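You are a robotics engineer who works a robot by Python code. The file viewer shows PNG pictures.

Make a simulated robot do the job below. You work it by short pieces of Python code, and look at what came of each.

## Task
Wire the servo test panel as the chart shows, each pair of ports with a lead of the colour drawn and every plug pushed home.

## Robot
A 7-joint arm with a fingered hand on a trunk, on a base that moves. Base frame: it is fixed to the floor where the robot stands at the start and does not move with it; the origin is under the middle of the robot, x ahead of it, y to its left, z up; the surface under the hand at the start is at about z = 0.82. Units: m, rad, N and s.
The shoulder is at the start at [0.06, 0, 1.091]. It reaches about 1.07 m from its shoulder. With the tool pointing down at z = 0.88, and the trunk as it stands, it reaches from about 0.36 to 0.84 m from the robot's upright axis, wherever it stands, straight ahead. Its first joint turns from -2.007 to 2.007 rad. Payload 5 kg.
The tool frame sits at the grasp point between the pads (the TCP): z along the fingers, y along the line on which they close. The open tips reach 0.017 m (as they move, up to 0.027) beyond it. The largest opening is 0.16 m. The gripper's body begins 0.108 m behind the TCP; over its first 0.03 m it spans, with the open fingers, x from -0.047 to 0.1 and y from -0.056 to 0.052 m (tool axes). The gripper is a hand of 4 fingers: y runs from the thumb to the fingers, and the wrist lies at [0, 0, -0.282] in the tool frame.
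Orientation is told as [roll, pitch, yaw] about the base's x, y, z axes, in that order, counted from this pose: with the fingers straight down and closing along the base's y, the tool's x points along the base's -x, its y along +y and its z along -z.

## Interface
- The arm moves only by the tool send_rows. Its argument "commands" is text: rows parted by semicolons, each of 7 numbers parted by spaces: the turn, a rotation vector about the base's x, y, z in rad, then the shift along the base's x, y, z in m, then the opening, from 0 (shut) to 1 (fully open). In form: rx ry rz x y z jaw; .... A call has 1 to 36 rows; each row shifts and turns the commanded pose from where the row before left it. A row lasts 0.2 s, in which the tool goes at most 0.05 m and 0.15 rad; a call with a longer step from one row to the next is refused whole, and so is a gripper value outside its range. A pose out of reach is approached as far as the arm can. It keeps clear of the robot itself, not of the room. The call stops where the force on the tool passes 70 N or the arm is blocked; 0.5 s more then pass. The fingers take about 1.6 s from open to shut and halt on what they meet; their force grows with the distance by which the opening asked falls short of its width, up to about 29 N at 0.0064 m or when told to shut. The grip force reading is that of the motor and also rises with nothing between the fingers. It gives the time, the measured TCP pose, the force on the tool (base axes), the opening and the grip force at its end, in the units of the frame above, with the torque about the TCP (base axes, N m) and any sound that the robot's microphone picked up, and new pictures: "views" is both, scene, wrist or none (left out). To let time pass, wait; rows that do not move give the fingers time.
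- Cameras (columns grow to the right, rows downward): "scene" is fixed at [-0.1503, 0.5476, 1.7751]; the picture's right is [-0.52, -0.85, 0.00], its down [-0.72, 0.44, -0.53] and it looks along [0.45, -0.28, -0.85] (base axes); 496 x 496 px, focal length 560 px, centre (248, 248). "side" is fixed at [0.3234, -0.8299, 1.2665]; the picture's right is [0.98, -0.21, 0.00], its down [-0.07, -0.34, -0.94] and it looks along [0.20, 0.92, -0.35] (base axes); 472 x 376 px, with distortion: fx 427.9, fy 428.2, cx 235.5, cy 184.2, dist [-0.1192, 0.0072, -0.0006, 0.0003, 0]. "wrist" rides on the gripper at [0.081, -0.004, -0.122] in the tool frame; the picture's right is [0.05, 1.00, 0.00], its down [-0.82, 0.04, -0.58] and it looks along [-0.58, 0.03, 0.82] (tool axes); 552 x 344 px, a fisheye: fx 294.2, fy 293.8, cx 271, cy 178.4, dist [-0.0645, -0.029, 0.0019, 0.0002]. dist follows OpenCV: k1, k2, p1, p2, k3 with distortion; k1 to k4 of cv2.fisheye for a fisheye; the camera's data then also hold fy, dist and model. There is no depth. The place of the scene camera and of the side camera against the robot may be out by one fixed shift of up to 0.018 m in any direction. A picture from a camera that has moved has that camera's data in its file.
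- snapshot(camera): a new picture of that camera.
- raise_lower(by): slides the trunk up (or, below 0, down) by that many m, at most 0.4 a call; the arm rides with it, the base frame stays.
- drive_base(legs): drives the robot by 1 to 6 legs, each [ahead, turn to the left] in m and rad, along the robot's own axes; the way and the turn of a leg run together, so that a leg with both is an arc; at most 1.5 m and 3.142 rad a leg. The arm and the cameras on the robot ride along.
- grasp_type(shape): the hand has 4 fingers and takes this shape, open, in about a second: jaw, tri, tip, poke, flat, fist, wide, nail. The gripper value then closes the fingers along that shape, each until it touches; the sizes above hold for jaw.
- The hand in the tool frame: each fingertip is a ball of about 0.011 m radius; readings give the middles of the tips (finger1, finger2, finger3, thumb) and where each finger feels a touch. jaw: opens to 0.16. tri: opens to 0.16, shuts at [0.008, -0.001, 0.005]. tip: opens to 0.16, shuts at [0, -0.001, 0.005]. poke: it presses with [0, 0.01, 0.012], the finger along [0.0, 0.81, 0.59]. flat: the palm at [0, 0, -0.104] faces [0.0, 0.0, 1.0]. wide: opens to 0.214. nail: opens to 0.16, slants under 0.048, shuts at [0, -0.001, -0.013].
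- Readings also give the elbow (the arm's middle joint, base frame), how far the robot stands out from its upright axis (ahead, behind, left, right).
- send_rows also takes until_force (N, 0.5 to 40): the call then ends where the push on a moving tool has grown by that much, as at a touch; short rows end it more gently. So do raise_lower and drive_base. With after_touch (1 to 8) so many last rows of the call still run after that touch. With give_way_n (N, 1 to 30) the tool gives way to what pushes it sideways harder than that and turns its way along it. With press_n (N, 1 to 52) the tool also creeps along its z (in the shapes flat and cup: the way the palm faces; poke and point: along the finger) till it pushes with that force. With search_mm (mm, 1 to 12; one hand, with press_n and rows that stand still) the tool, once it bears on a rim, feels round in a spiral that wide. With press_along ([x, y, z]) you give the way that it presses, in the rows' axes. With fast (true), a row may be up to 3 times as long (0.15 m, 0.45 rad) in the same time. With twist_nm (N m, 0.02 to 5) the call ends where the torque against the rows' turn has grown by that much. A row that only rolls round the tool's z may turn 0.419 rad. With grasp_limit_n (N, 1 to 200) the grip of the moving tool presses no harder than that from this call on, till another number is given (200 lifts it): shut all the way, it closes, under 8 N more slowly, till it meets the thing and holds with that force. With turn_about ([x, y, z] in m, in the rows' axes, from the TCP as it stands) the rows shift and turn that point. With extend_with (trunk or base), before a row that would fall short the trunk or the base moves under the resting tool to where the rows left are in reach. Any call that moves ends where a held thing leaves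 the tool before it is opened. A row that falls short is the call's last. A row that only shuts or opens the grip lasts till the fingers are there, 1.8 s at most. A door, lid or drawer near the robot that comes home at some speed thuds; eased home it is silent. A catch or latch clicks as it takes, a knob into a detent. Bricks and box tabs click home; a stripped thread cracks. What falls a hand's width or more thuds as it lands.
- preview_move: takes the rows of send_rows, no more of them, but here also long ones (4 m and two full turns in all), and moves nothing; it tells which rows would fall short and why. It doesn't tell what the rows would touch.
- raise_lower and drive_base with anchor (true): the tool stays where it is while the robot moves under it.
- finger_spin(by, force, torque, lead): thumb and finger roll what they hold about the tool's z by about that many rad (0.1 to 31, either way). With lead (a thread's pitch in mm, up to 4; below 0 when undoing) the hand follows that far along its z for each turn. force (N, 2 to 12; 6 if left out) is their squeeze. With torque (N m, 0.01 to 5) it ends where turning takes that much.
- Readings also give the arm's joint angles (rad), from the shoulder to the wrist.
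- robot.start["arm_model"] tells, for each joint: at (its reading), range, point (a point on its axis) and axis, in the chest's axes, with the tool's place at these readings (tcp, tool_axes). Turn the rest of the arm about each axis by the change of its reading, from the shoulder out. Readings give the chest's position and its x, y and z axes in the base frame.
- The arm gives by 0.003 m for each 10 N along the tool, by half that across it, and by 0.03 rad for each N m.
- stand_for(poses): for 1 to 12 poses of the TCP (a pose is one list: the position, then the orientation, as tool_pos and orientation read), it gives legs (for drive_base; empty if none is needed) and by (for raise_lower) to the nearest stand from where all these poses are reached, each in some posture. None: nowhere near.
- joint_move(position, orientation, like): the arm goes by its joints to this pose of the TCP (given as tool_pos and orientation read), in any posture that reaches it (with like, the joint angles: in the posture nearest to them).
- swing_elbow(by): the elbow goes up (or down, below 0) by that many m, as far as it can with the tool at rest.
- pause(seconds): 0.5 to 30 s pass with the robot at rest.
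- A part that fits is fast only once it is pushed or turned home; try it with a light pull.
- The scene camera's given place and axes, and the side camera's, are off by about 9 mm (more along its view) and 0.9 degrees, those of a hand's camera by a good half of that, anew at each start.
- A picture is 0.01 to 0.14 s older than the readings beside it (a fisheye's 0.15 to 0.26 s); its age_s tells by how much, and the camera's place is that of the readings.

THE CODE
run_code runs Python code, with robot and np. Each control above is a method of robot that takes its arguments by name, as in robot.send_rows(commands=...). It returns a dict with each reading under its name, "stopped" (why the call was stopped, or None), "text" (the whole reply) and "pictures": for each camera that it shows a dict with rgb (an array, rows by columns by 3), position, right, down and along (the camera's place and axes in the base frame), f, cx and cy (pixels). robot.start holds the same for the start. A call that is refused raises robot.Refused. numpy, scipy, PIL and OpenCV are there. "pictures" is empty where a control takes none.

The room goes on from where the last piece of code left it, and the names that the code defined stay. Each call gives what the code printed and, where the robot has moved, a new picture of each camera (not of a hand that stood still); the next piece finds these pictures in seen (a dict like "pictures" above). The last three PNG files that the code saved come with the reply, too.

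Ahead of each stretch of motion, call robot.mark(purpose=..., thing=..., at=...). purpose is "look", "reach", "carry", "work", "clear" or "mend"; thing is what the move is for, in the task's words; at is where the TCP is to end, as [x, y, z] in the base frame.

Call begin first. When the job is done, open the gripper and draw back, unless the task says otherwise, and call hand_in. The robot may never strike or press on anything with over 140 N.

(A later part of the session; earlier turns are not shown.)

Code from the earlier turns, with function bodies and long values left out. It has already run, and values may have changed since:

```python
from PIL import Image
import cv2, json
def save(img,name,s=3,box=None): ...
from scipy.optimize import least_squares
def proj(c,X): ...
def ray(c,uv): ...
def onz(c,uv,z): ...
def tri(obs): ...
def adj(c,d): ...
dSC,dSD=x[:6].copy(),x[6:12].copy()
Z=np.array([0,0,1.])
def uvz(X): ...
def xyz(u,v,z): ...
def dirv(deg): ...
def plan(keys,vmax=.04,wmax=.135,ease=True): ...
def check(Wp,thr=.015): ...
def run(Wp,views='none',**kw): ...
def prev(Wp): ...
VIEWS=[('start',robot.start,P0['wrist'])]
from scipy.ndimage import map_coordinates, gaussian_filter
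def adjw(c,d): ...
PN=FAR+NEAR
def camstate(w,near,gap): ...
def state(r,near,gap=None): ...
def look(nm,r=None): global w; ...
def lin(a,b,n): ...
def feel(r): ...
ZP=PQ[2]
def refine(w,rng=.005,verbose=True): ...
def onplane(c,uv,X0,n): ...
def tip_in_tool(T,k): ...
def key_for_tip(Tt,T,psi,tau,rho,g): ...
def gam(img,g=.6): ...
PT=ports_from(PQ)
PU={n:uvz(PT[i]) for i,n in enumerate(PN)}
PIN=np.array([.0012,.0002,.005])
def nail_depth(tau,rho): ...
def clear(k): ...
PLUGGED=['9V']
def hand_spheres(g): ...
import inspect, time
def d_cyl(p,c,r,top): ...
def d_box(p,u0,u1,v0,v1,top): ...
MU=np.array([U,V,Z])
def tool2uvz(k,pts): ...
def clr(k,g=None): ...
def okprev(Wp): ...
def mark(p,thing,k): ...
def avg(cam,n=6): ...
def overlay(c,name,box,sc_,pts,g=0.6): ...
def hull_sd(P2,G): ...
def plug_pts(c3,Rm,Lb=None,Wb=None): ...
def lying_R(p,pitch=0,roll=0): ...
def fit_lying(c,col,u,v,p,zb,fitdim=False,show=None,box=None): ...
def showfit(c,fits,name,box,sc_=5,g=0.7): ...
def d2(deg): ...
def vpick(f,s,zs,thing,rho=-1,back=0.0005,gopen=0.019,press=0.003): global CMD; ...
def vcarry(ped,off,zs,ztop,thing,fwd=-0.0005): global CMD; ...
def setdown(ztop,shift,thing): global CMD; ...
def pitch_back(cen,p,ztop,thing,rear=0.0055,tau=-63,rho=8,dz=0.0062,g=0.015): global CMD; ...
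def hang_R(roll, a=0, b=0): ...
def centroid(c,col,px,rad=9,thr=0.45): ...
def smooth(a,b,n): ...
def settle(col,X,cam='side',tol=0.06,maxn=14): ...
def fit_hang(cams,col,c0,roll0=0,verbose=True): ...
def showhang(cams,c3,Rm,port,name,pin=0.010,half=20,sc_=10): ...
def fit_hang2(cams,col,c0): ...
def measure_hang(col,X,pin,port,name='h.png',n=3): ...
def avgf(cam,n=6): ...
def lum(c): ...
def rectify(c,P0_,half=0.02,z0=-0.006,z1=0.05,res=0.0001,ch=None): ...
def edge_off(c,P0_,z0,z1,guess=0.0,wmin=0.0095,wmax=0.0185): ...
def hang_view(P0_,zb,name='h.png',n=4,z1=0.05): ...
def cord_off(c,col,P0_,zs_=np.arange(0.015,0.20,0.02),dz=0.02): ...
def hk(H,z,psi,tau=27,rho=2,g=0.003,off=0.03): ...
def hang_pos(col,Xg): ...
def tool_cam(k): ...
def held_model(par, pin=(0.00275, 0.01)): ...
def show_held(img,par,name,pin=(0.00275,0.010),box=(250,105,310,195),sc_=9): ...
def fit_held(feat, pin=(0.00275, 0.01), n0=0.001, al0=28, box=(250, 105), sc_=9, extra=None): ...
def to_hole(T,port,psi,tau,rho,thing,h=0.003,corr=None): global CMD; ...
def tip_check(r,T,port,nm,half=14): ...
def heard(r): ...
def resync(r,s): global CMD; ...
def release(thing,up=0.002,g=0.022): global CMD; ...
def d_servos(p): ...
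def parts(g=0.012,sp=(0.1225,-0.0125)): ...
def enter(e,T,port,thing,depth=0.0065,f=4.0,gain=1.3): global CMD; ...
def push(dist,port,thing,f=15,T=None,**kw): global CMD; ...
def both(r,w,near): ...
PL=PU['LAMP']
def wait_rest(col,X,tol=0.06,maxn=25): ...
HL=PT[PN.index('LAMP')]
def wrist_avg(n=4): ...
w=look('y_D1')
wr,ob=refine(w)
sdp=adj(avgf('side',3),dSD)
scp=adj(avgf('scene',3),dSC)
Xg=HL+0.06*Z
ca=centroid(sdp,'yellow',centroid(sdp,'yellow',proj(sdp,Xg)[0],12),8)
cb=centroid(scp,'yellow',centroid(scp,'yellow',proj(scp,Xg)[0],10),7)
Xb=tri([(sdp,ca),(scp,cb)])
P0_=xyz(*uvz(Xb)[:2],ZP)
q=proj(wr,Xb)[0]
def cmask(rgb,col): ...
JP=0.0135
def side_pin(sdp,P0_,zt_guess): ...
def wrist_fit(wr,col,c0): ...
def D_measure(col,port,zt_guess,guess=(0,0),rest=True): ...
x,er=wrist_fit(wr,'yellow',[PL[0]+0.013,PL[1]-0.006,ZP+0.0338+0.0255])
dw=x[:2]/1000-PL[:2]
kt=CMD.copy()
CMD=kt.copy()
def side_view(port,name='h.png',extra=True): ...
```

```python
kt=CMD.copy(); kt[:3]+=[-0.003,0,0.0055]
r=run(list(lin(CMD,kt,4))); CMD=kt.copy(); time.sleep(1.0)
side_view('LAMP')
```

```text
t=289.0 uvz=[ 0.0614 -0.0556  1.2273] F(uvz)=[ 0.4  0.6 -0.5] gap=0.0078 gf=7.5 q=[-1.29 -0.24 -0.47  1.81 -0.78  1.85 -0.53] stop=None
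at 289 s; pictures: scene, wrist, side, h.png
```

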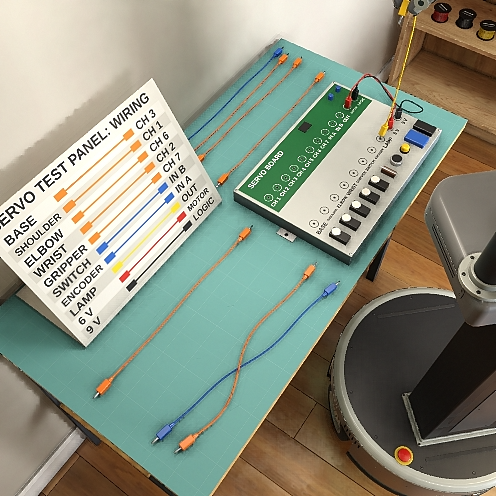

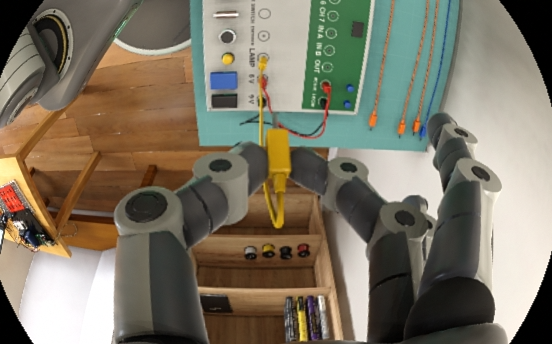

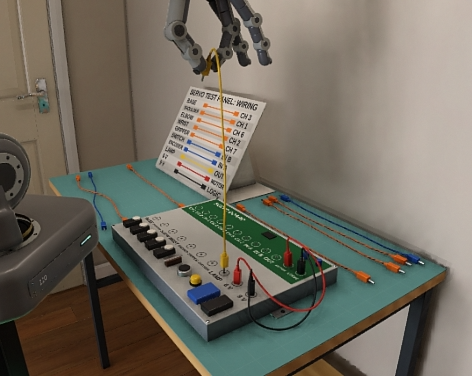

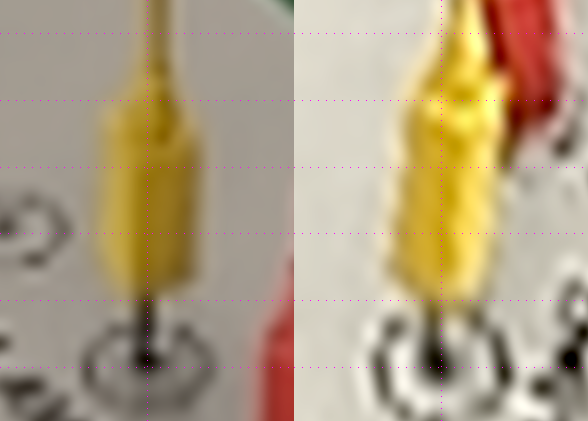

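```python
kt=CMD.copy(); kt[:3]+=[-0.013,0.005,-0.0045]
r=run(smooth(CMD,kt,7)); CMD=kt.copy(); time.sleep(1.0)
side_view('LAMP')
```

```text
t=290.9 uvz=[ 0.047  -0.0499  1.2219] F(uvz)=[ 0.1 -0.  -0.7] gap=0.0078 gf=7.6 q=[-1.3  -0.22 -0.45  1.8  -0.76  1.83 -0.5 ] stop=None
at 291 s; pictures: scene, wrist, side, h.png
```

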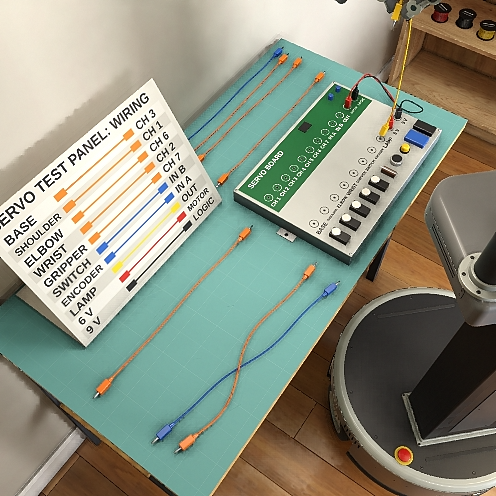

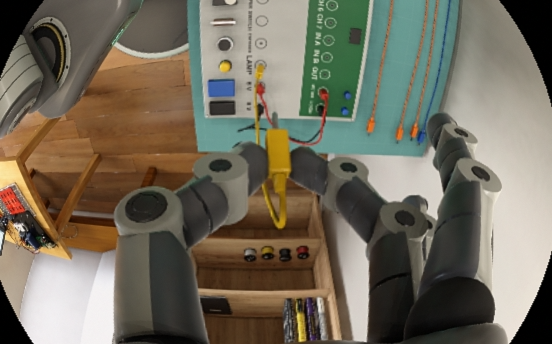

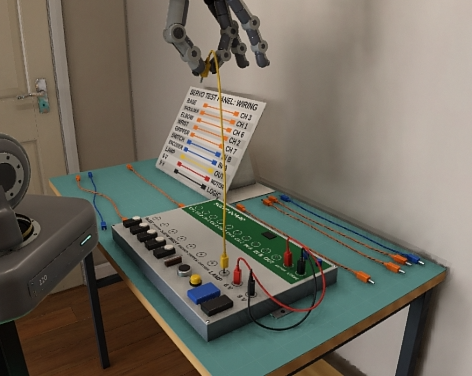

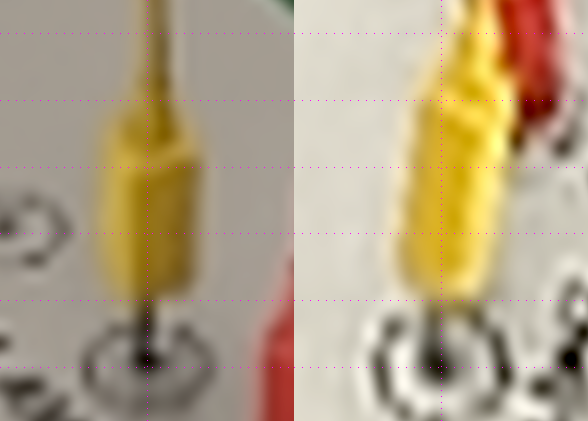

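```python
wa=wrist_avg(4); save(gam(np.clip(wa['rgb'],0,255).astype(np.uint8),0.9),'w.png',9,(250,105,310,195))
sdp=adj(avg('side',3),dSD); save(gam(sdp['rgb'],0.7),'sd.png',10,(180,30,240,95))
```

```text
at 291 s; pictures: w.png, sd.png
```

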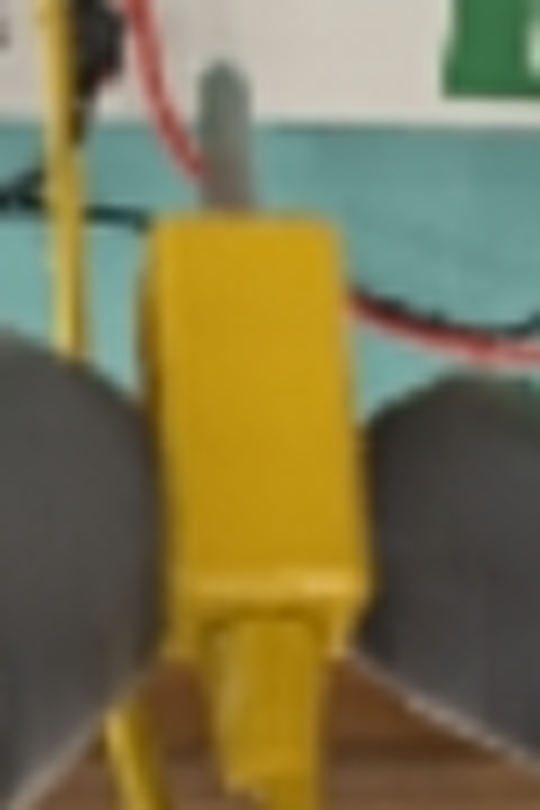

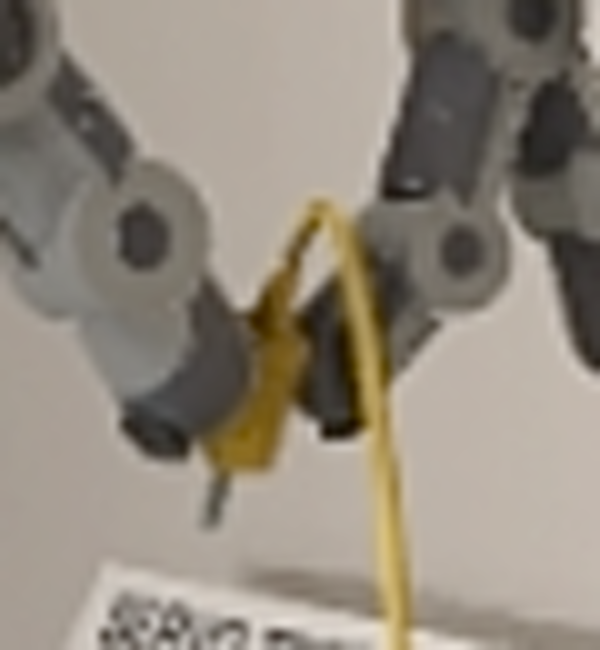

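```python
JPIN=(0.00175,0.0135)
feat=dict(tip=(224,62),fl=(158,217),fr=(336,219),rl=(180,577),rr=(365,577),rb=657)
par,T=fit_held(feat,pin=JPIN,n0=0.0,al0=30)
PO=PU['OUT']
def hk(H,z,psi,tau,rho=2,g=0.003,off=None):
    off=0.048-0.0006*max(tau-5,0) if off is None else off
    uv=np.array(H)-off*d2(psi+180); return np.array([uv[0],uv[1],z,psi,tau,rho,g])
z0=1.230
k_up=CMD.copy(); k_up[2]=z0+0.018
k_tr=hk((-0.054,-0.080),z0+0.016,-180,5)
W1=list(lin(CMD,k_up,3))+smooth(k_up,k_tr,13)[1:]
kend=np.array([PO[0],PO[1],ZP+0.06,-175,30,3,0.003])
ks=[k_tr,hk((-0.054,-0.078),z0-0.001,-180,5),hk((-0.052,-0.035),z0-0.021,-180,7),hk((-0.04,0.035),z0-0.065,-179,11),hk((0.0,0.10),z0-0.13,-178,17),hk((0.08,0.115),z0-0.21,-177,24),hk((0.145,0.075),z0-0.28,-175,29),kend]
W2=list(plan(ks,vmax=0.022,wmax=0.1)); print(len(W1),len(W2)); check(W1+W2[1:],0.015)
if okprev(W1+W2[1:]):
    mark('mend','yellow lead, hanging plug',k_tr)
    r=run(W1); CMD=k_tr.copy()
    mark('carry','yellow lead, first plug to OUT',kend)
    r=run(W2+[kend]*2,views='wrist',grasp_limit_n=18); CMD=kend.copy(); feel(r)
    w=look('y_out'); wr,ob=refine(w); s=camstate(wr,CMD[3],CMD[6]); print(s)
    HO=PT[PN.index('OUT')]; Tw=xyz(*tool2uvz(s,[T+PIN])[0]); print(uvz(Tw)-PO)
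    sdp=adj(avg('side',4),dSD); q=proj(sdp,Tw)[0].astype(int)
    overlay(sdp,'sd.png',(q[0]-20,q[1]-26,q[0]+20,q[1]+18),12,[Tw,Tw+JP*Z,Tw+0.047*Z,HO],0.6)
    show_held(w['rgb'],par,'w.png',pin=JPIN,sc_=6)
```

```text
par [ 4.2 -1.   5.5 35.9 -4.5  4.6] sd [0.4 0.1 0.7 0.7 0.3 1.4] tip [ 0.0191 -0.0029  0.0261] res [ 1.9 -0.1 -0.1 -1.3  0.4 -0.9 -0.8  1.   0.7  0.7 -2.4 -0.1  1.   0.6]
17 27
rows 42 tight: {}
Traceback (most recent call last):
  File "code142", line 15, in <module>
    if okprev(W1+W2[1:]):
       ~~~~~~^^^^^^^^^^^
  File "code74", line 2, in okprev
    t=prev(Wp)
  File "code11", line 67, in prev
    idx=np.unique(np.round(np.linspace(0,len(Wp)-1,36)).astype(int)); T=rowtext(Wp[idx])
                                                                                ~~^^^^^
TypeError: only integer scalar arrays can be converted to a scalar index
at 291 s; pictures: none, as the robot has not moved
```

```python
def okprev(Wp):
    t=prev(np.array(Wp))
    return 'every row is in reach' in str(t)
kend[4]=34; kend[5]=4; ks[-1]=kend; ks[-2][4]=32
W2=list(plan(ks,vmax=0.022,wmax=0.1))
def hover_check(nm,par,T,port,pin):
    w=look(nm); wr,ob=refine(w); s=camstate(wr,CMD[3],CMD[6]); print(s)
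    Hh=PT[PN.index(port)]; Tw=xyz(*tool2uvz(s,[T+PIN])[0]); print('tip rel',uvz(Tw)-uvz(Hh))
    c3,Rm,*_=held_model(par,pin); ax=MU.T@(tool2uvz(s,[c3-Rm[:,0]*0.01])[0]-tool2uvz(s,[c3])[0])/0.01
    ims=[show_held(w['rgb'],par,None,pin=pin,sc_=6)]
    for cam,dd in(('side',dSD),('scene',dSC)):
        c=adj(avg(cam,4),dd); q=proj(c,Tw)[0].astype(int); box=(q[0]-15,max(q[1]-27,0),q[0]+15,max(q[1]-27,0)+45)
        overlay(c,'tmp.png',box,12,[Tw,Tw+pin[1]*ax,Tw+(pin[1]+0.034)*ax,Hh],0.6); ims.append(np.array(Image.open('tmp.png')))
    import os; os.remove('tmp.png')
    Image.fromarray(np.hstack(ims)).save('t.png'); return w,wr,s
if okprev(W1+W2[1:]):
    mark('mend','yellow lead, hanging plug',k_tr)
    r=run(W1); CMD=k_tr.copy()
    mark('carry','yellow lead, first plug to OUT',kend)
    r=run(W2+[kend]*2,views='wrist',grasp_limit_n=18); CMD=kend.copy(); feel(r)
    w,wr,s=hover_check('y_out',par,T,'OUT',JPIN)
```

```text
every row is in reach
t=294.3 uvz=[-0.1005 -0.0807  1.2508] F(uvz)=[0.4 0.6 0.2] gap=0.0076 gf=7.5 q=[-1.42 -0.21 -0.2   1.74 -0.78  1.98 -0.22] stop=None
t=300.0 uvz=[0.1218 0.0524 0.9203] F(uvz)=[0.2 0.3 0.9] gap=0.0075 gf=7.5 q=[-1.33  0.39 -0.52  2.14 -0.86  0.8   0.31] stop=None
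['moment: [-0.02, 0.01, 0.01]', 'fingertips: [[0.0296, 0.0941, 0.0048], [0.0, 0.0129, 0.006], [-0.03, 0.0951, 0.004], [0.0008, -0.0169, 0.004]]', 'touch: [-, [-0.0002, 0.0052, 0.0047], -, [0.0003, -0.0068, 0.005]]', "joints allow a turn about the tool's z of: [3.491, -3.491]"]
rings ['INB', 'OUT', 'MOTOR', 'ENCODER', 'LAMP', '6V', '9V'] d [-0.1  0.4 -0.9 -5.9  2.8  3.6] rms 0.12
[   0.1231    0.0536    0.9162 -175.1772   33.9881    3.7349    0.003 ]
tip rel [ 0.0002 -0.0012  0.0272]
at 300 s; pictures: scene, wrist, side, t.png
```

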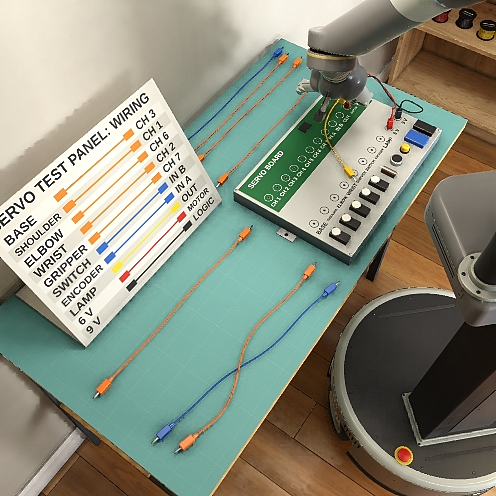

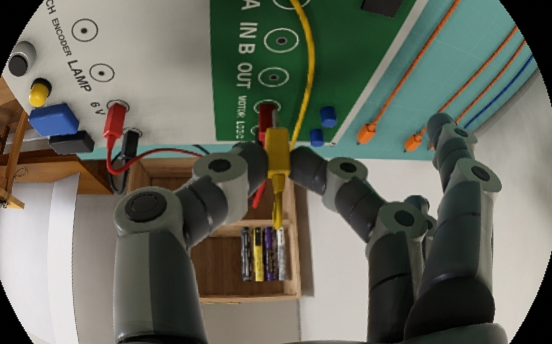

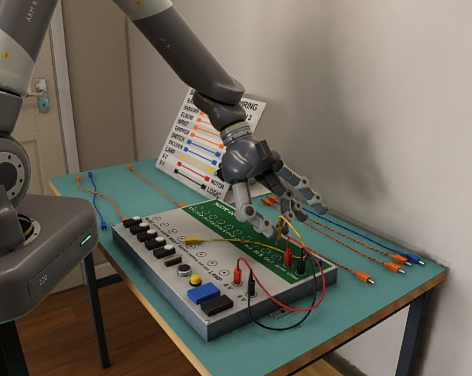

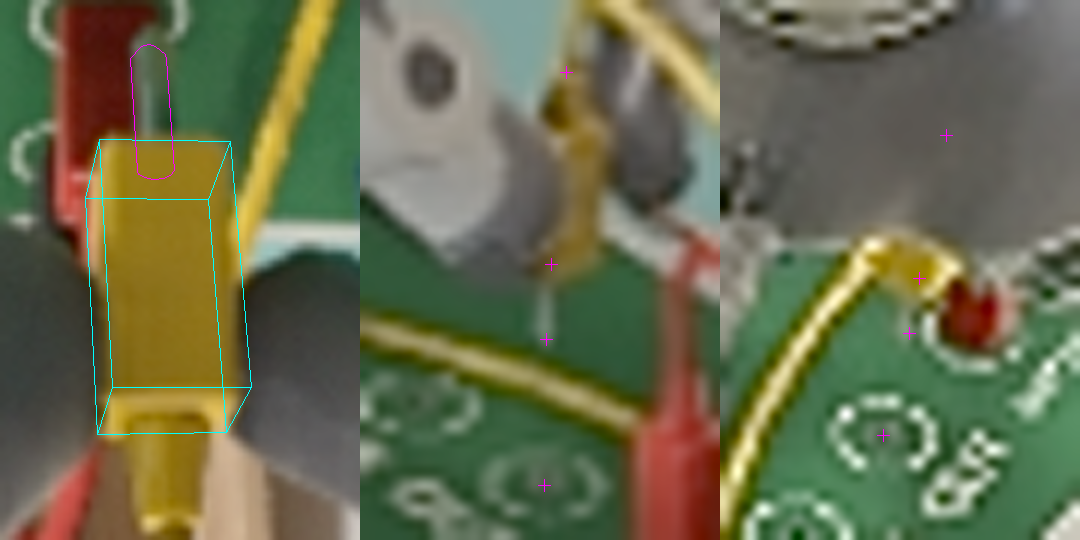

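```python
sdp=adj(avgf('side',4),dSD); Tw=xyz(*tool2uvz(s,[T+PIN])[0])
Y,xs,zs,e_=rectify(sdp,Tw,half=0.012,z0=-0.008,z1=0.022,res=0.00008)
im=gam(np.clip(Y*1.5,0,255).astype(np.uint8),0.7).copy(); im[::6,len(xs)//2]=(255,0,255); im[np.argmin(abs(zs)),::8]=(255,0,255)
wa=wrist_avg(4); i2=cv2.resize(np.ascontiguousarray(gam(np.clip(wa['rgb'],0,255).astype(np.uint8),0.6)[105:195,250:310]),None,fx=9,fy=9,interpolation=cv2.INTER_CUBIC)
cv_=np.zeros((810,540+im.shape[1],3),np.uint8); cv_[:,:540]=i2; cv_[:im.shape[0],540:]=im
Image.fromarray(cv_).save('w.png'); print(e_)
```

```text
[0.6556 0.7551]
at 300 s; pictures: w.png
```

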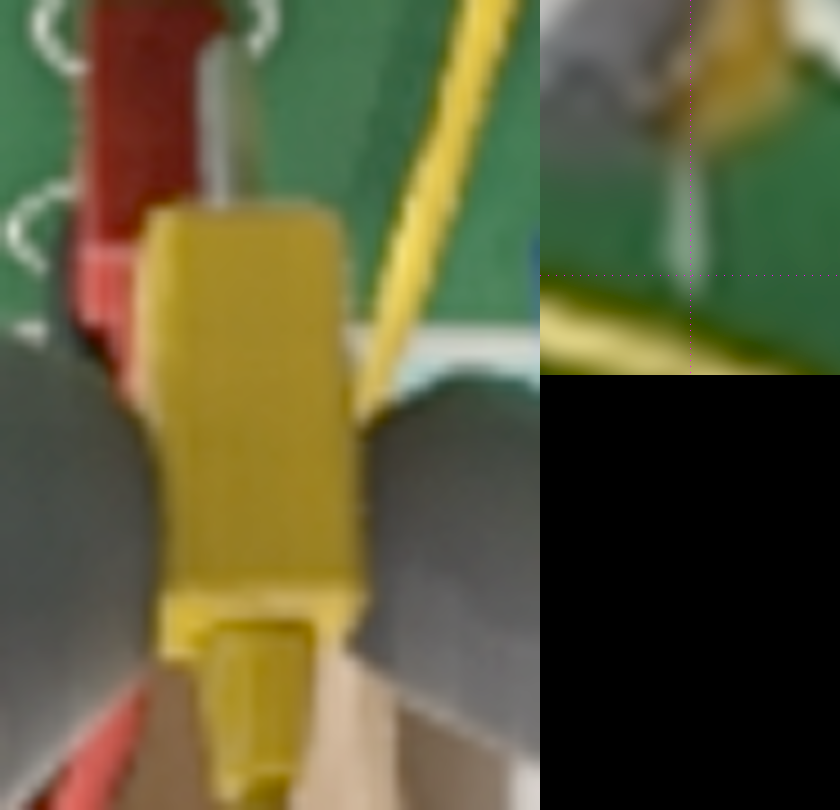

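```python
def tip_tri(wr,s,top_zoom,sdp,Pref,x0,rad=0.00175,box=(250,105),sc_=9):
    px=np.array(top_zoom,float)/sc_-0.5+box; px[1]+=rad*294/0.152
    d=ray(wr,px).ravel(); o_=wr['position']
    dd=Pref-sdp['position']; n_=np.array([dd[0],dd[1],0]); n_/=np.linalg.norm(n_); e=np.array([n_[1],-n_[0],0])
    Pq=Pref+x0*e; dq=Pq-sdp['position']; nn=np.cross(dq,Z); nn/=np.linalg.norm(nn)
    X=o_+d*((Pq-o_)@nn)/(d@nn); X=X-rad*Z
    T=tip_in_tool(X,s); print('tip',np.round(uvz(X),4),'rel ref',np.round((uvz(X)-uvz(Pref))*1000,1),'T',np.round(T,4),'len %.1f ang %.1f'%(np.linalg.norm(T)*1000,np.degrees(np.arctan2(T[0],T[2]))))
    return T
T=tip_tri(wr,s,(228,38),sdp,Tw,0.0004)
r=to_hole(T,'OUT',-175,34.5,4.5,'yellow lead, first plug to OUT',corr=np.array([0.0003,0.0003,-0.0005]))
w,wr,s,e=tip_check(r,T,'OUT','y_out2')
```

```text
tip [0.122  0.0531 0.8815] rel ref [ 0.1  0.4 -2.2] T [ 0.0202 -0.0027  0.0281] len 34.7 ang 35.8
t=301.6 uvz=[0.1224 0.0536 0.8961] F(uvz)=[ 0.4 -0.1  0.6] gap=0.0085 gf=8.5 q=[-1.33  0.45 -0.51  2.15 -0.87  0.74  0.38] stop=None
rings ['INB', 'OUT', 'ENCODER', 'LAMP', '6V'] d [-0.6  0.3  0.6 -0.4 -0.5  0.4] rms 0.09
state [   0.1248    0.0542    0.894  -175.2682   34.2046    4.2813    0.003 ] tip err mm [2.2 0.2 2.9]
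at 302 s; pictures: scene, wrist, side, t.png
```

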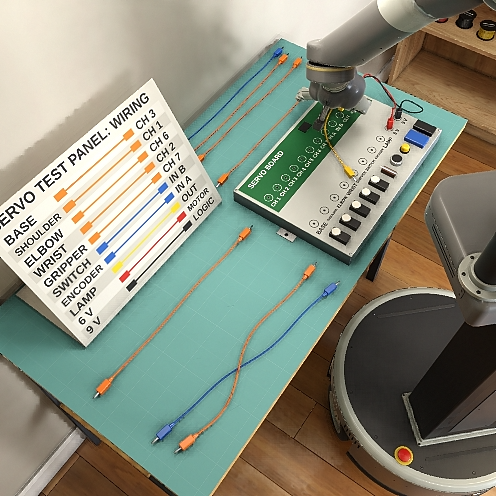

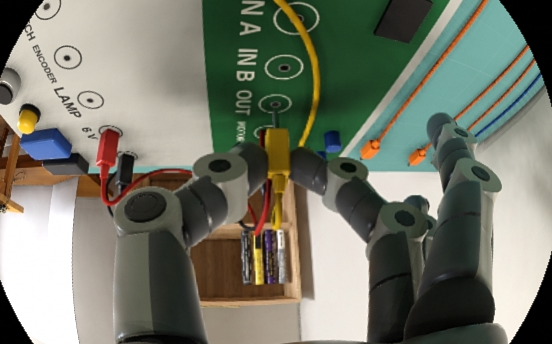

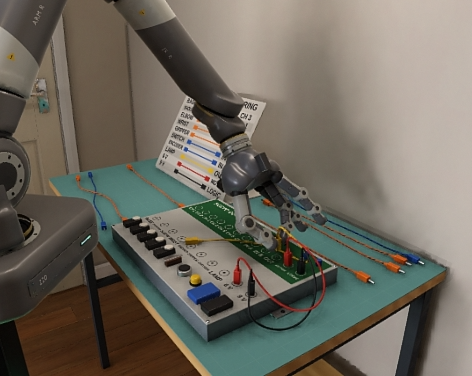

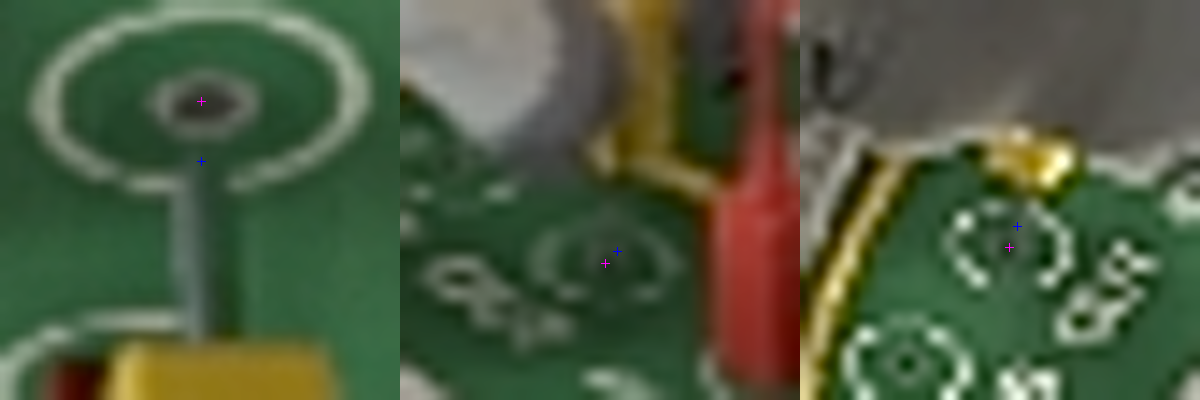

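```python
e2=np.array([0.0018,0.0003,e[2]])
r,w,wr,s,dep=enter(e2,T,'OUT','yellow lead, first plug into OUT',depth=0.010,f=3.0)
feel(r); HO=PT[PN.index('OUT')]
overlay(wr,'w.png',(245,90,315,190),7,[HO,xyz(*tool2uvz(s,[T+PIN])[0])],0.6)
```

```text
t=303.6 uvz=[0.1208 0.0531 0.8927] F(uvz)=[-0.1 -0.1  1.9] gap=0.0088 gf=13.5 q=[-1.33  0.46 -0.51  2.15 -0.87  0.73  0.4 ] stop=stopped in row 7: the force on the tool changed by as much as was asked; the commanded pose now lies on the row's line, as far along as the tool got
rings ['INA', 'INB', 'OUT', 'ENCODER', 'LAMP', '6V'] d [-0.8 -0.6 -0.2 -0.1  0.3  0.4] rms 0.08
tip depth mm 2.3 []
['moment: [0.0, -0.01, 0.01]', 'fingertips: [[0.0303, 0.0951, 0.0038], [0.0, 0.0129, 0.006], [-0.03, 0.0951, 0.004], [0.0004, -0.0158, 0.0043]]', 'touch: [-, [0.0, 0.0051, 0.005], -, [-0.0004, -0.0065, 0.0039]]', "joints allow a turn about the tool's z of: [3.491, -3.491]"]
at 304 s; pictures: scene, wrist, side, w.png
```

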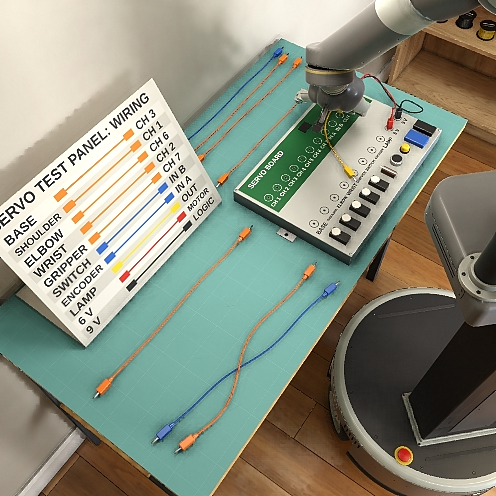

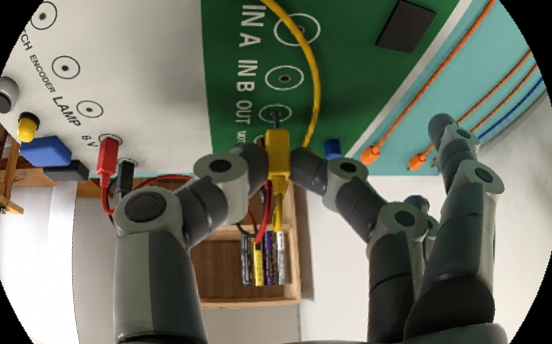

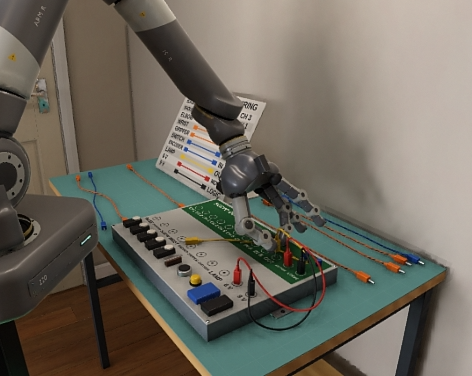

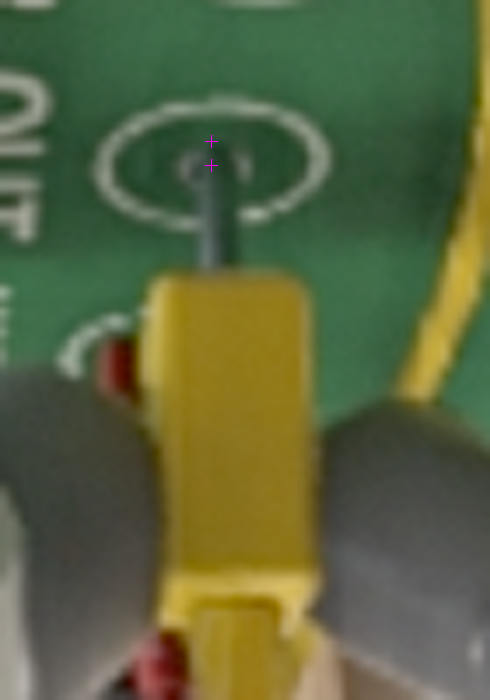

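```python
ims=[]
for cam,dd in (('side',dSD),('scene',dSC)):
    c=adj(avgf(cam,8),dd); Y,xs,zs,_=rectify(c,HO,half=0.014,z0=-0.008,z1=0.022,res=0.00007,ch=lum(c))
    lo,hi=np.percentile(Y,1),np.percentile(Y,85 if cam=='side' else 92)
    im=np.clip((Y-lo)/(hi-lo)*255,0,255).astype(np.uint8); im=np.dstack([im]*3).copy(); im[::6,len(xs)//2]=(255,0,255); im[np.argmin(abs(zs)),::8]=(255,0,255); ims.append(im)
wa=wrist_avg(8); Y=lum(wa)[100:130,260:290]; Y=cv2.resize(Y,(ims[0].shape[0],)*2,interpolation=cv2.INTER_CUBIC); lo,hi=np.percentile(Y,1),np.percentile(Y,93)
ims.append(np.dstack([np.clip((Y-lo)/(hi-lo)*255,0,255).astype(np.uint8)]*3))
Image.fromarray(np.hstack(ims)).save('t.png'); print(uvz(xyz(*tool2uvz(s,[T+PIN])[0]))-PO)
```

```text
[-0.0003  0.     -0.0023]
at 304 s; pictures: t.png
```

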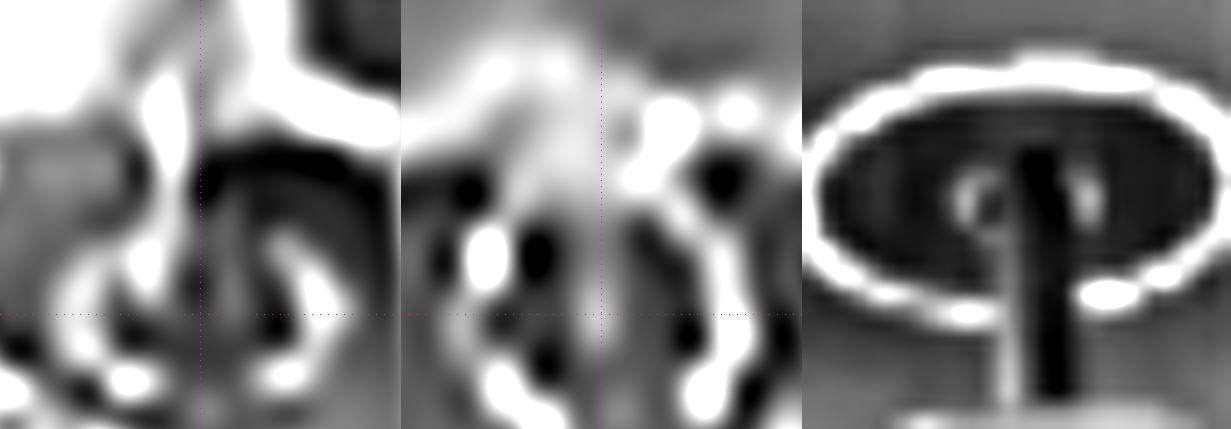

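```python
px=np.array([260+ (1037-802)/14.3-0.5, 100+146/14.3-0.5+0.00175*294/0.152])
Xc=onz(wr,px,ZP+0.0016).ravel(); print(px,np.round((uvz(Xc)-PO)*1000,1))
T=tip_in_tool(Xc-0.00175*Z,s); print(T,np.linalg.norm(T),np.degrees(np.arctan2(T[0],T[2])))
eo=uvz(Xc)-PO
k1=CMD.copy(); k1[2]+=0.0042; k2=k1.copy(); k2[:2]-=eo[:2]*1.15
mark('mend','yellow lead, first plug into OUT',k2)
r=run([CMD,k1,(k1+k2)/2,k2,k2],views='wrist'); CMD=k2.copy()
w,wr,s,e=tip_check(r,T,'OUT','y_out3')
```

```text
[275.9336 113.0947] [-2.6  0.2  1.6]
[ 0.0209 -0.0021  0.025 ] 0.03266451384121716 39.92441302027024
t=304.6 uvz=[0.1232 0.0533 0.8969] F(uvz)=[ 0.3 -0.7 -0.3] gap=0.0075 gf=7.7 q=[-1.33  0.45 -0.51  2.15 -0.87  0.74  0.39] stop=None
rings ['INB', 'OUT', 'ENCODER', 'LAMP', '6V'] d [-1.5  1.1  0.   0.3 -1.2  0.2] rms 0.07
state [   0.1235    0.0542    0.8928 -175.2095   34.2081    4.3141    0.003 ] tip err mm [-1.4  0.3  3.9]
at 305 s; pictures: scene, wrist, side, t.png
```

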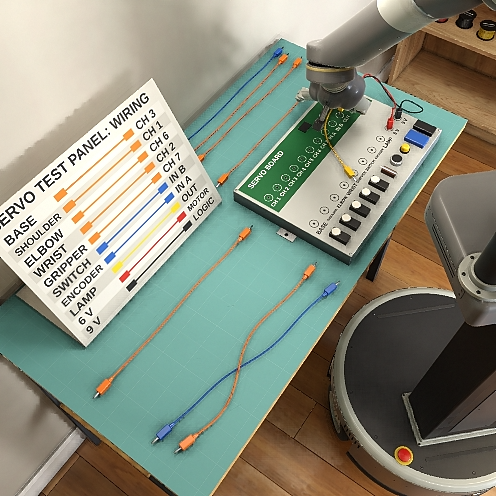

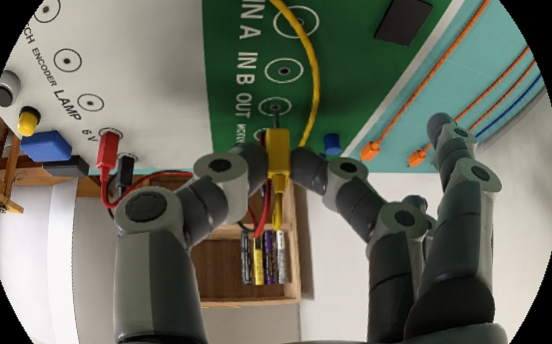

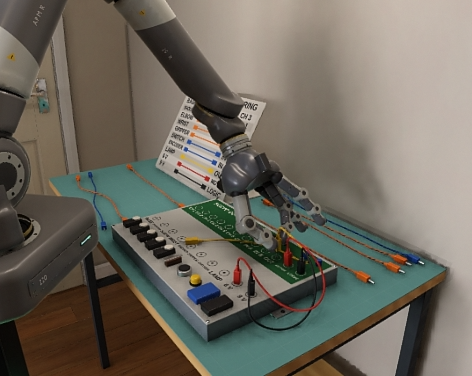

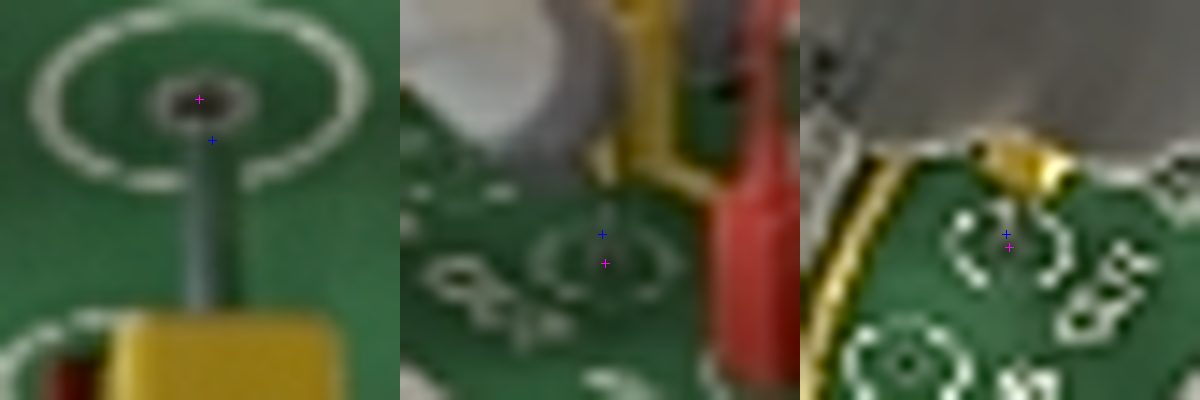

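```python
def pin_view(Hh,name='t.png',n=8):
    ims=[]
    for cam,dd in (('side',dSD),('scene',dSC)):
        c=adj(avgf(cam,n),dd); Y,xs,zs,e_=rectify(c,Hh,half=0.014,z0=-0.008,z1=0.022,res=0.00007,ch=lum(c))
        lo,hi=np.percentile(Y,1),np.percentile(Y,92)
        im=np.clip((Y-lo)/(hi-lo)*255,0,255).astype(np.uint8); im=np.dstack([im]*3).copy(); im[::6,len(xs)//2]=(255,0,255); im[np.argmin(abs(zs)),::8]=(255,0,255); ims.append(im); print(np.round(e_,2))
    Image.fromarray(np.hstack(ims)).save(name)
pin_view(HO)
VD={v_[0]:v_ for v_ in VIEWS}
ims=[]
for n_ in ['y_out2','in_OUT','y_out3']:
    Y=lum(VD[n_][2])[95:185,255:300]; Y=cv2.resize(Y,None,fx=8,fy=8,interpolation=cv2.INTER_CUBIC); ims.append((np.clip(Y/170,0,1)**0.7*255).astype(np.uint8))
Image.fromarray(np.hstack(ims)).save('cmp.png')
```

```text
[0.66 0.75]
[ 0.39 -0.92]
at 305 s; pictures: t.png, cmp.png
```

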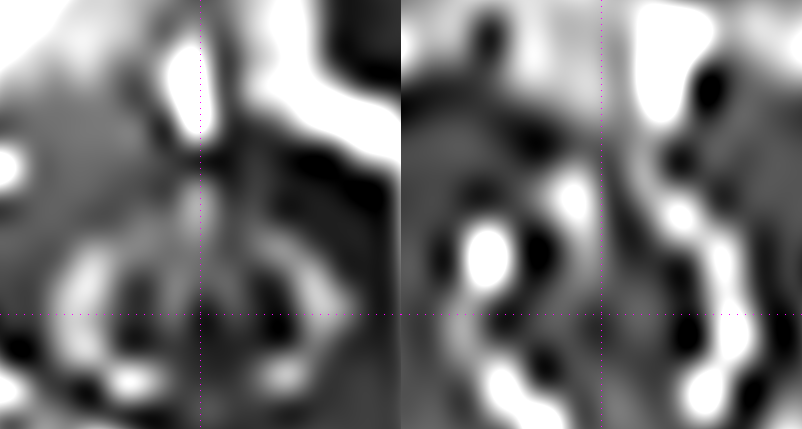

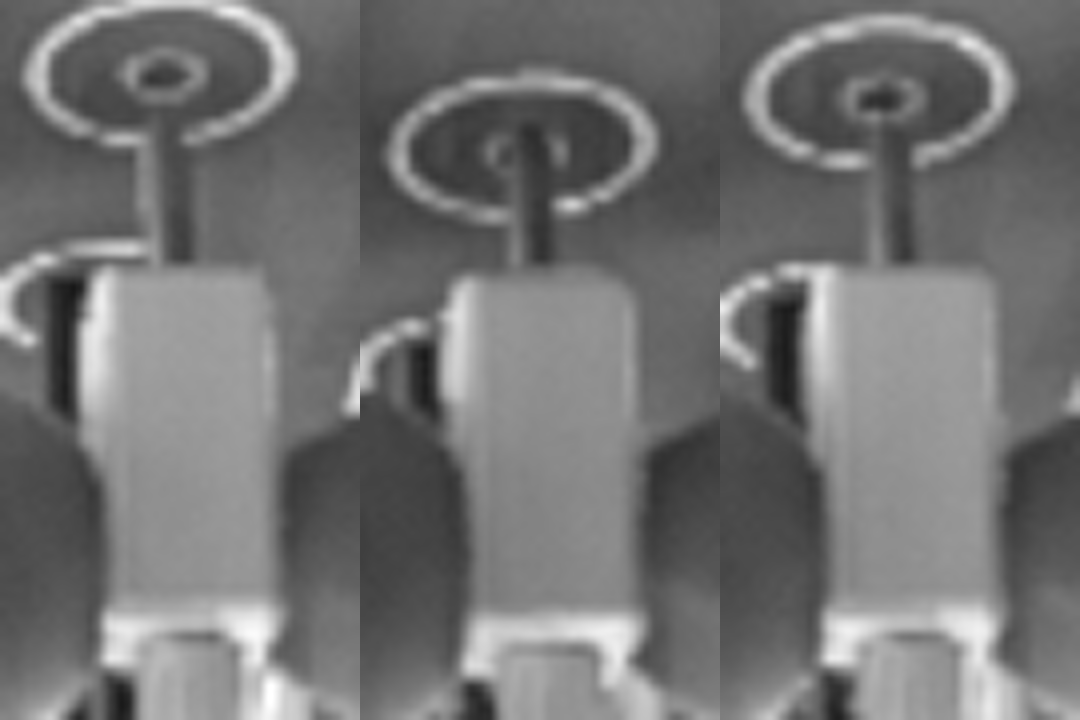

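```python
r,w,wr,s,dep=enter(np.array([0.0,0.0004,0.0035]),T,'OUT','yellow lead, first plug into OUT',depth=0.011,f=3.5)
feel(r); print(state(r,CMD[3]))
overlay(wr,'w.png',(245,90,315,190),7,[HO],0.6)
```

```text
t=307.0 uvz=[0.1231 0.0526 0.8878] F(uvz)=[ 0.   0.3 -0.4] gap=0.0073 gf=14.2 q=[-1.33  0.47 -0.51  2.15 -0.87  0.71  0.41] stop=stopped in row 9: the force on the tool changed by as much as was asked; the commanded pose now lies on the row's line, as far along as the tool got
rings ['INA', 'INB', 'OUT', 'SWITCH', 'ENCODER', 'LAMP', '6V'] d [-1.   0.1  0.3  0.9 -0.3  1.1] rms 0.08
tip depth mm 5.1 []
['moment: [0.01, -0.05, 0.03]', 'fingertips: [[0.0299, 0.0946, 0.0038], [0.0, 0.0129, 0.006], [-0.03, 0.0946, 0.005], [-0.0009, -0.0168, 0.0033]]', 'touch: [-, [0.0004, 0.0051, 0.0055], -, [0.0001, -0.0072, 0.0055]]', "joints allow a turn about the tool's z of: [3.491, -3.491]"]
[   0.1248    0.0533    0.883  -175.2926   34.2013    4.316     0.0073]
at 307 s; pictures: scene, wrist, side, w.png
```

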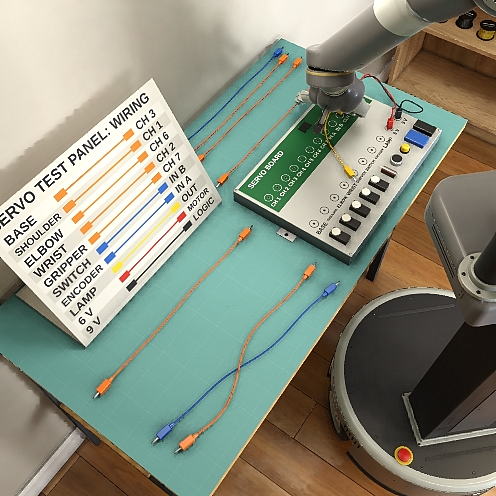

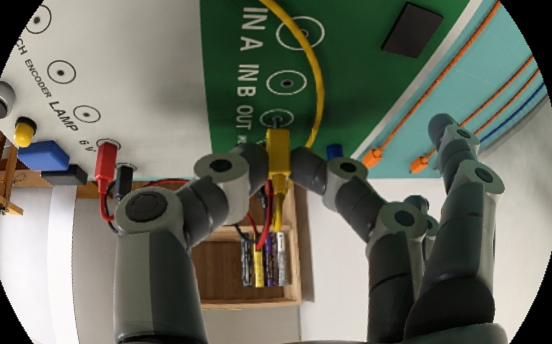

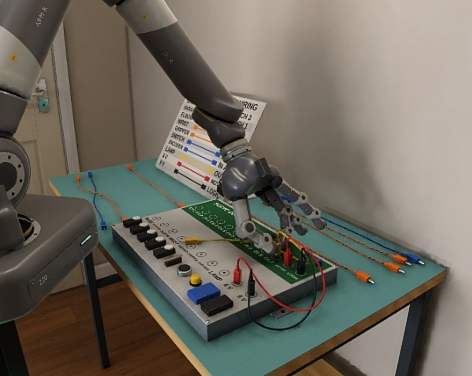

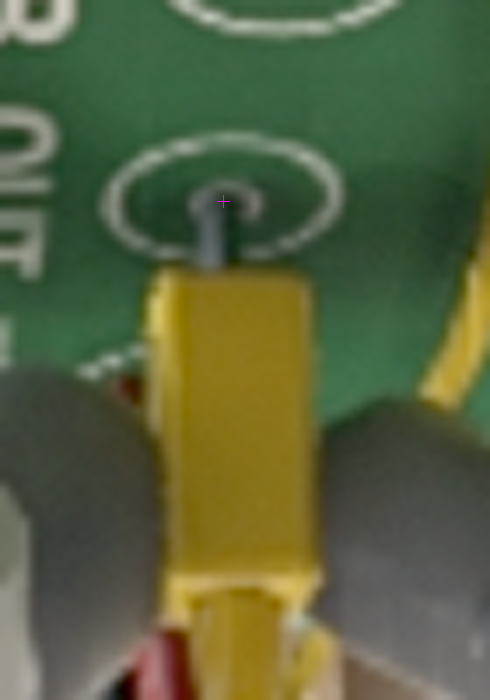

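```python
r,w,wr,s=push(0.017,'OUT','yellow lead, first plug into OUT',15,T)
```

```text
t=309.8 uvz=[0.1219 0.0516 0.8782] F(uvz)=[-0.2  1.4 14.2] gap=0.0090 gf=18.2 q=[-1.33  0.5  -0.51  2.15 -0.87  0.69  0.45] stop=None
['moment: [-0.02, -0.04, 0.01]', 'fingertips: [[0.0299, 0.0946, 0.0038], [0.0, 0.0129, 0.006], [-0.0302, 0.0955, 0.0031], [0.0001, -0.0149, 0.0026]]', 'touch: [-, [-0.0002, 0.006, 0.004], -, [0.0005, -0.0052, 0.0048]]', "joints allow a turn about the tool's z of: [3.665, -3.665]"]
rings ['INA', 'INB', 'OUT', 'SWITCH', 'ENCODER', 'LAMP', '6V'] d [-1.1 -0.2  1.2 -0.3  0.7  1.2] rms 0.15
['heard: snap'] pinch h mm 17.6 cmd-act -8.4 tip depth 15.0
at 310 s; pictures: scene, wrist, side, w.png
```

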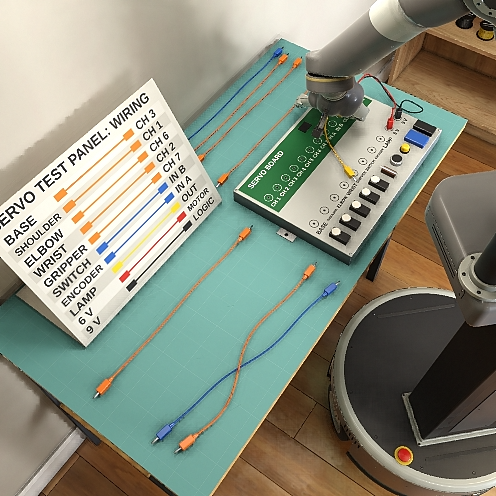

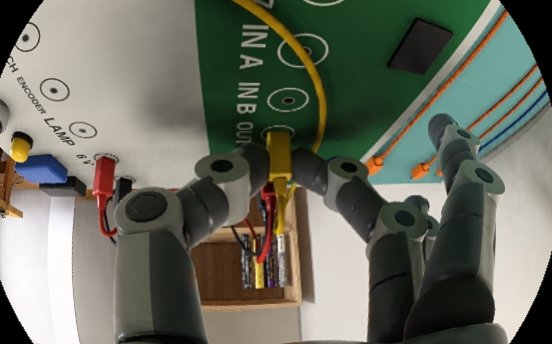

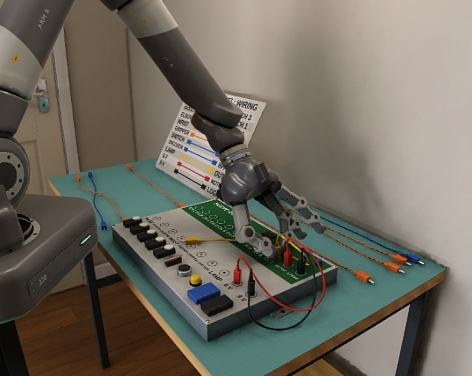

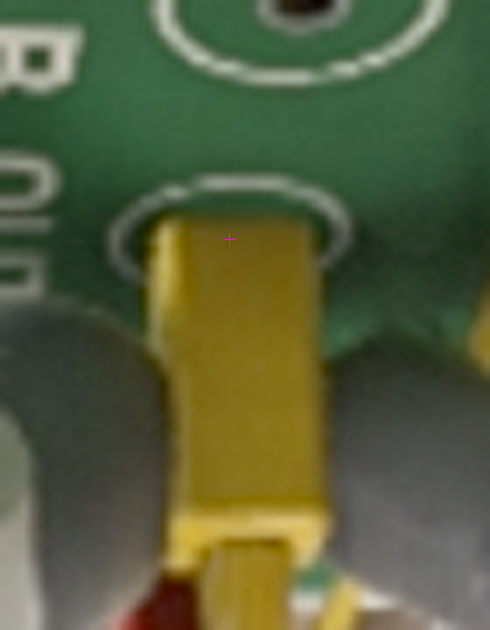

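```python
scp=adj(avg('scene',3),dSC); Xb=uvz(onz(scp,centroid(scp,'yellow',(349,170),6),ZP+0.007)).ravel(); print(Xb)
fB,eB=fit_lying(scp,'yellow',Xb[0],Xb[1],-100,ZP); print(fB,eB)
kc=release('yellow lead, first plug',up=0.008)
PLUGGED.append('OUT')
kd=np.array([0.075,0.04,ZP+0.085,-165,24,2,0.022])
kg=np.array([fB[0],fB[1],ZP+0.05,fB[2],0,0,0.022]); kf=kg.copy(); kf[0]+=0.01; kf[1]+=0.01; kf[2]+=0.025; kf[3]-=8
Wp=list(plan([CMD,kc,kd,kf,kg],vmax=0.035,wmax=0.14)); print(len(Wp)); check(Wp[1:],0.012)
mark('reach','yellow lead, second plug',kg)
r=run(Wp+[kg,kg],views='wrist'); CMD=kg.copy()
w=look('y2_hov',r); wr,ob=refine(w); s=camstate(wr,CMD[3],CMD[6]); print(s)
f1,e1=fit_lying(wr,'yellow',*fB[:3],ZP); print(f1,e1)
```

```text
[-0.0213 -0.0513  0.8635]
[  -0.0204   -0.0518 -115.0758    0.024     0.012 ] 0.09025300328364264
t=311.5 uvz=[0.1218 0.0524 0.8802] F(uvz)=[ 0.3 -0.1 -0.5] gap=0.0206 gf=0.0 q=[-1.33  0.49 -0.51  2.15 -0.87  0.7   0.43] stop=None
13
rows 11 tight: {'fing/OUT': (2, 0), 'thumb/OUT': (7, 0)}
t=314.5 uvz=[-0.0188 -0.051   0.912 ] F(uvz)=[0.1 0.5 0. ] gap=0.0205 gf=0.1 q=[-1.03  0.12 -0.18  2.33 -0.18  0.81 -1.3 ] stop=None
rings ['CH1', 'CH2', 'CH3', 'CH6', 'CH7', 'INA', 'INB', 'BASE', 'SHOULDER', 'ELBOW', 'WRIST', 'SWITCH', 'ENCODER', 'LAMP', '6V'] d [ 1.5 -0.2  0.7 -0.9  2.2 -0.6] rms 0.10
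[  -0.0187   -0.0501    0.9085 -115.4608   -0.2006   -0.2869    0.022 ]
[  -0.0216   -0.0525 -117.4427    0.024     0.012 ] 0.11566492084270256
at 315 s; pictures: scene, wrist, side
```

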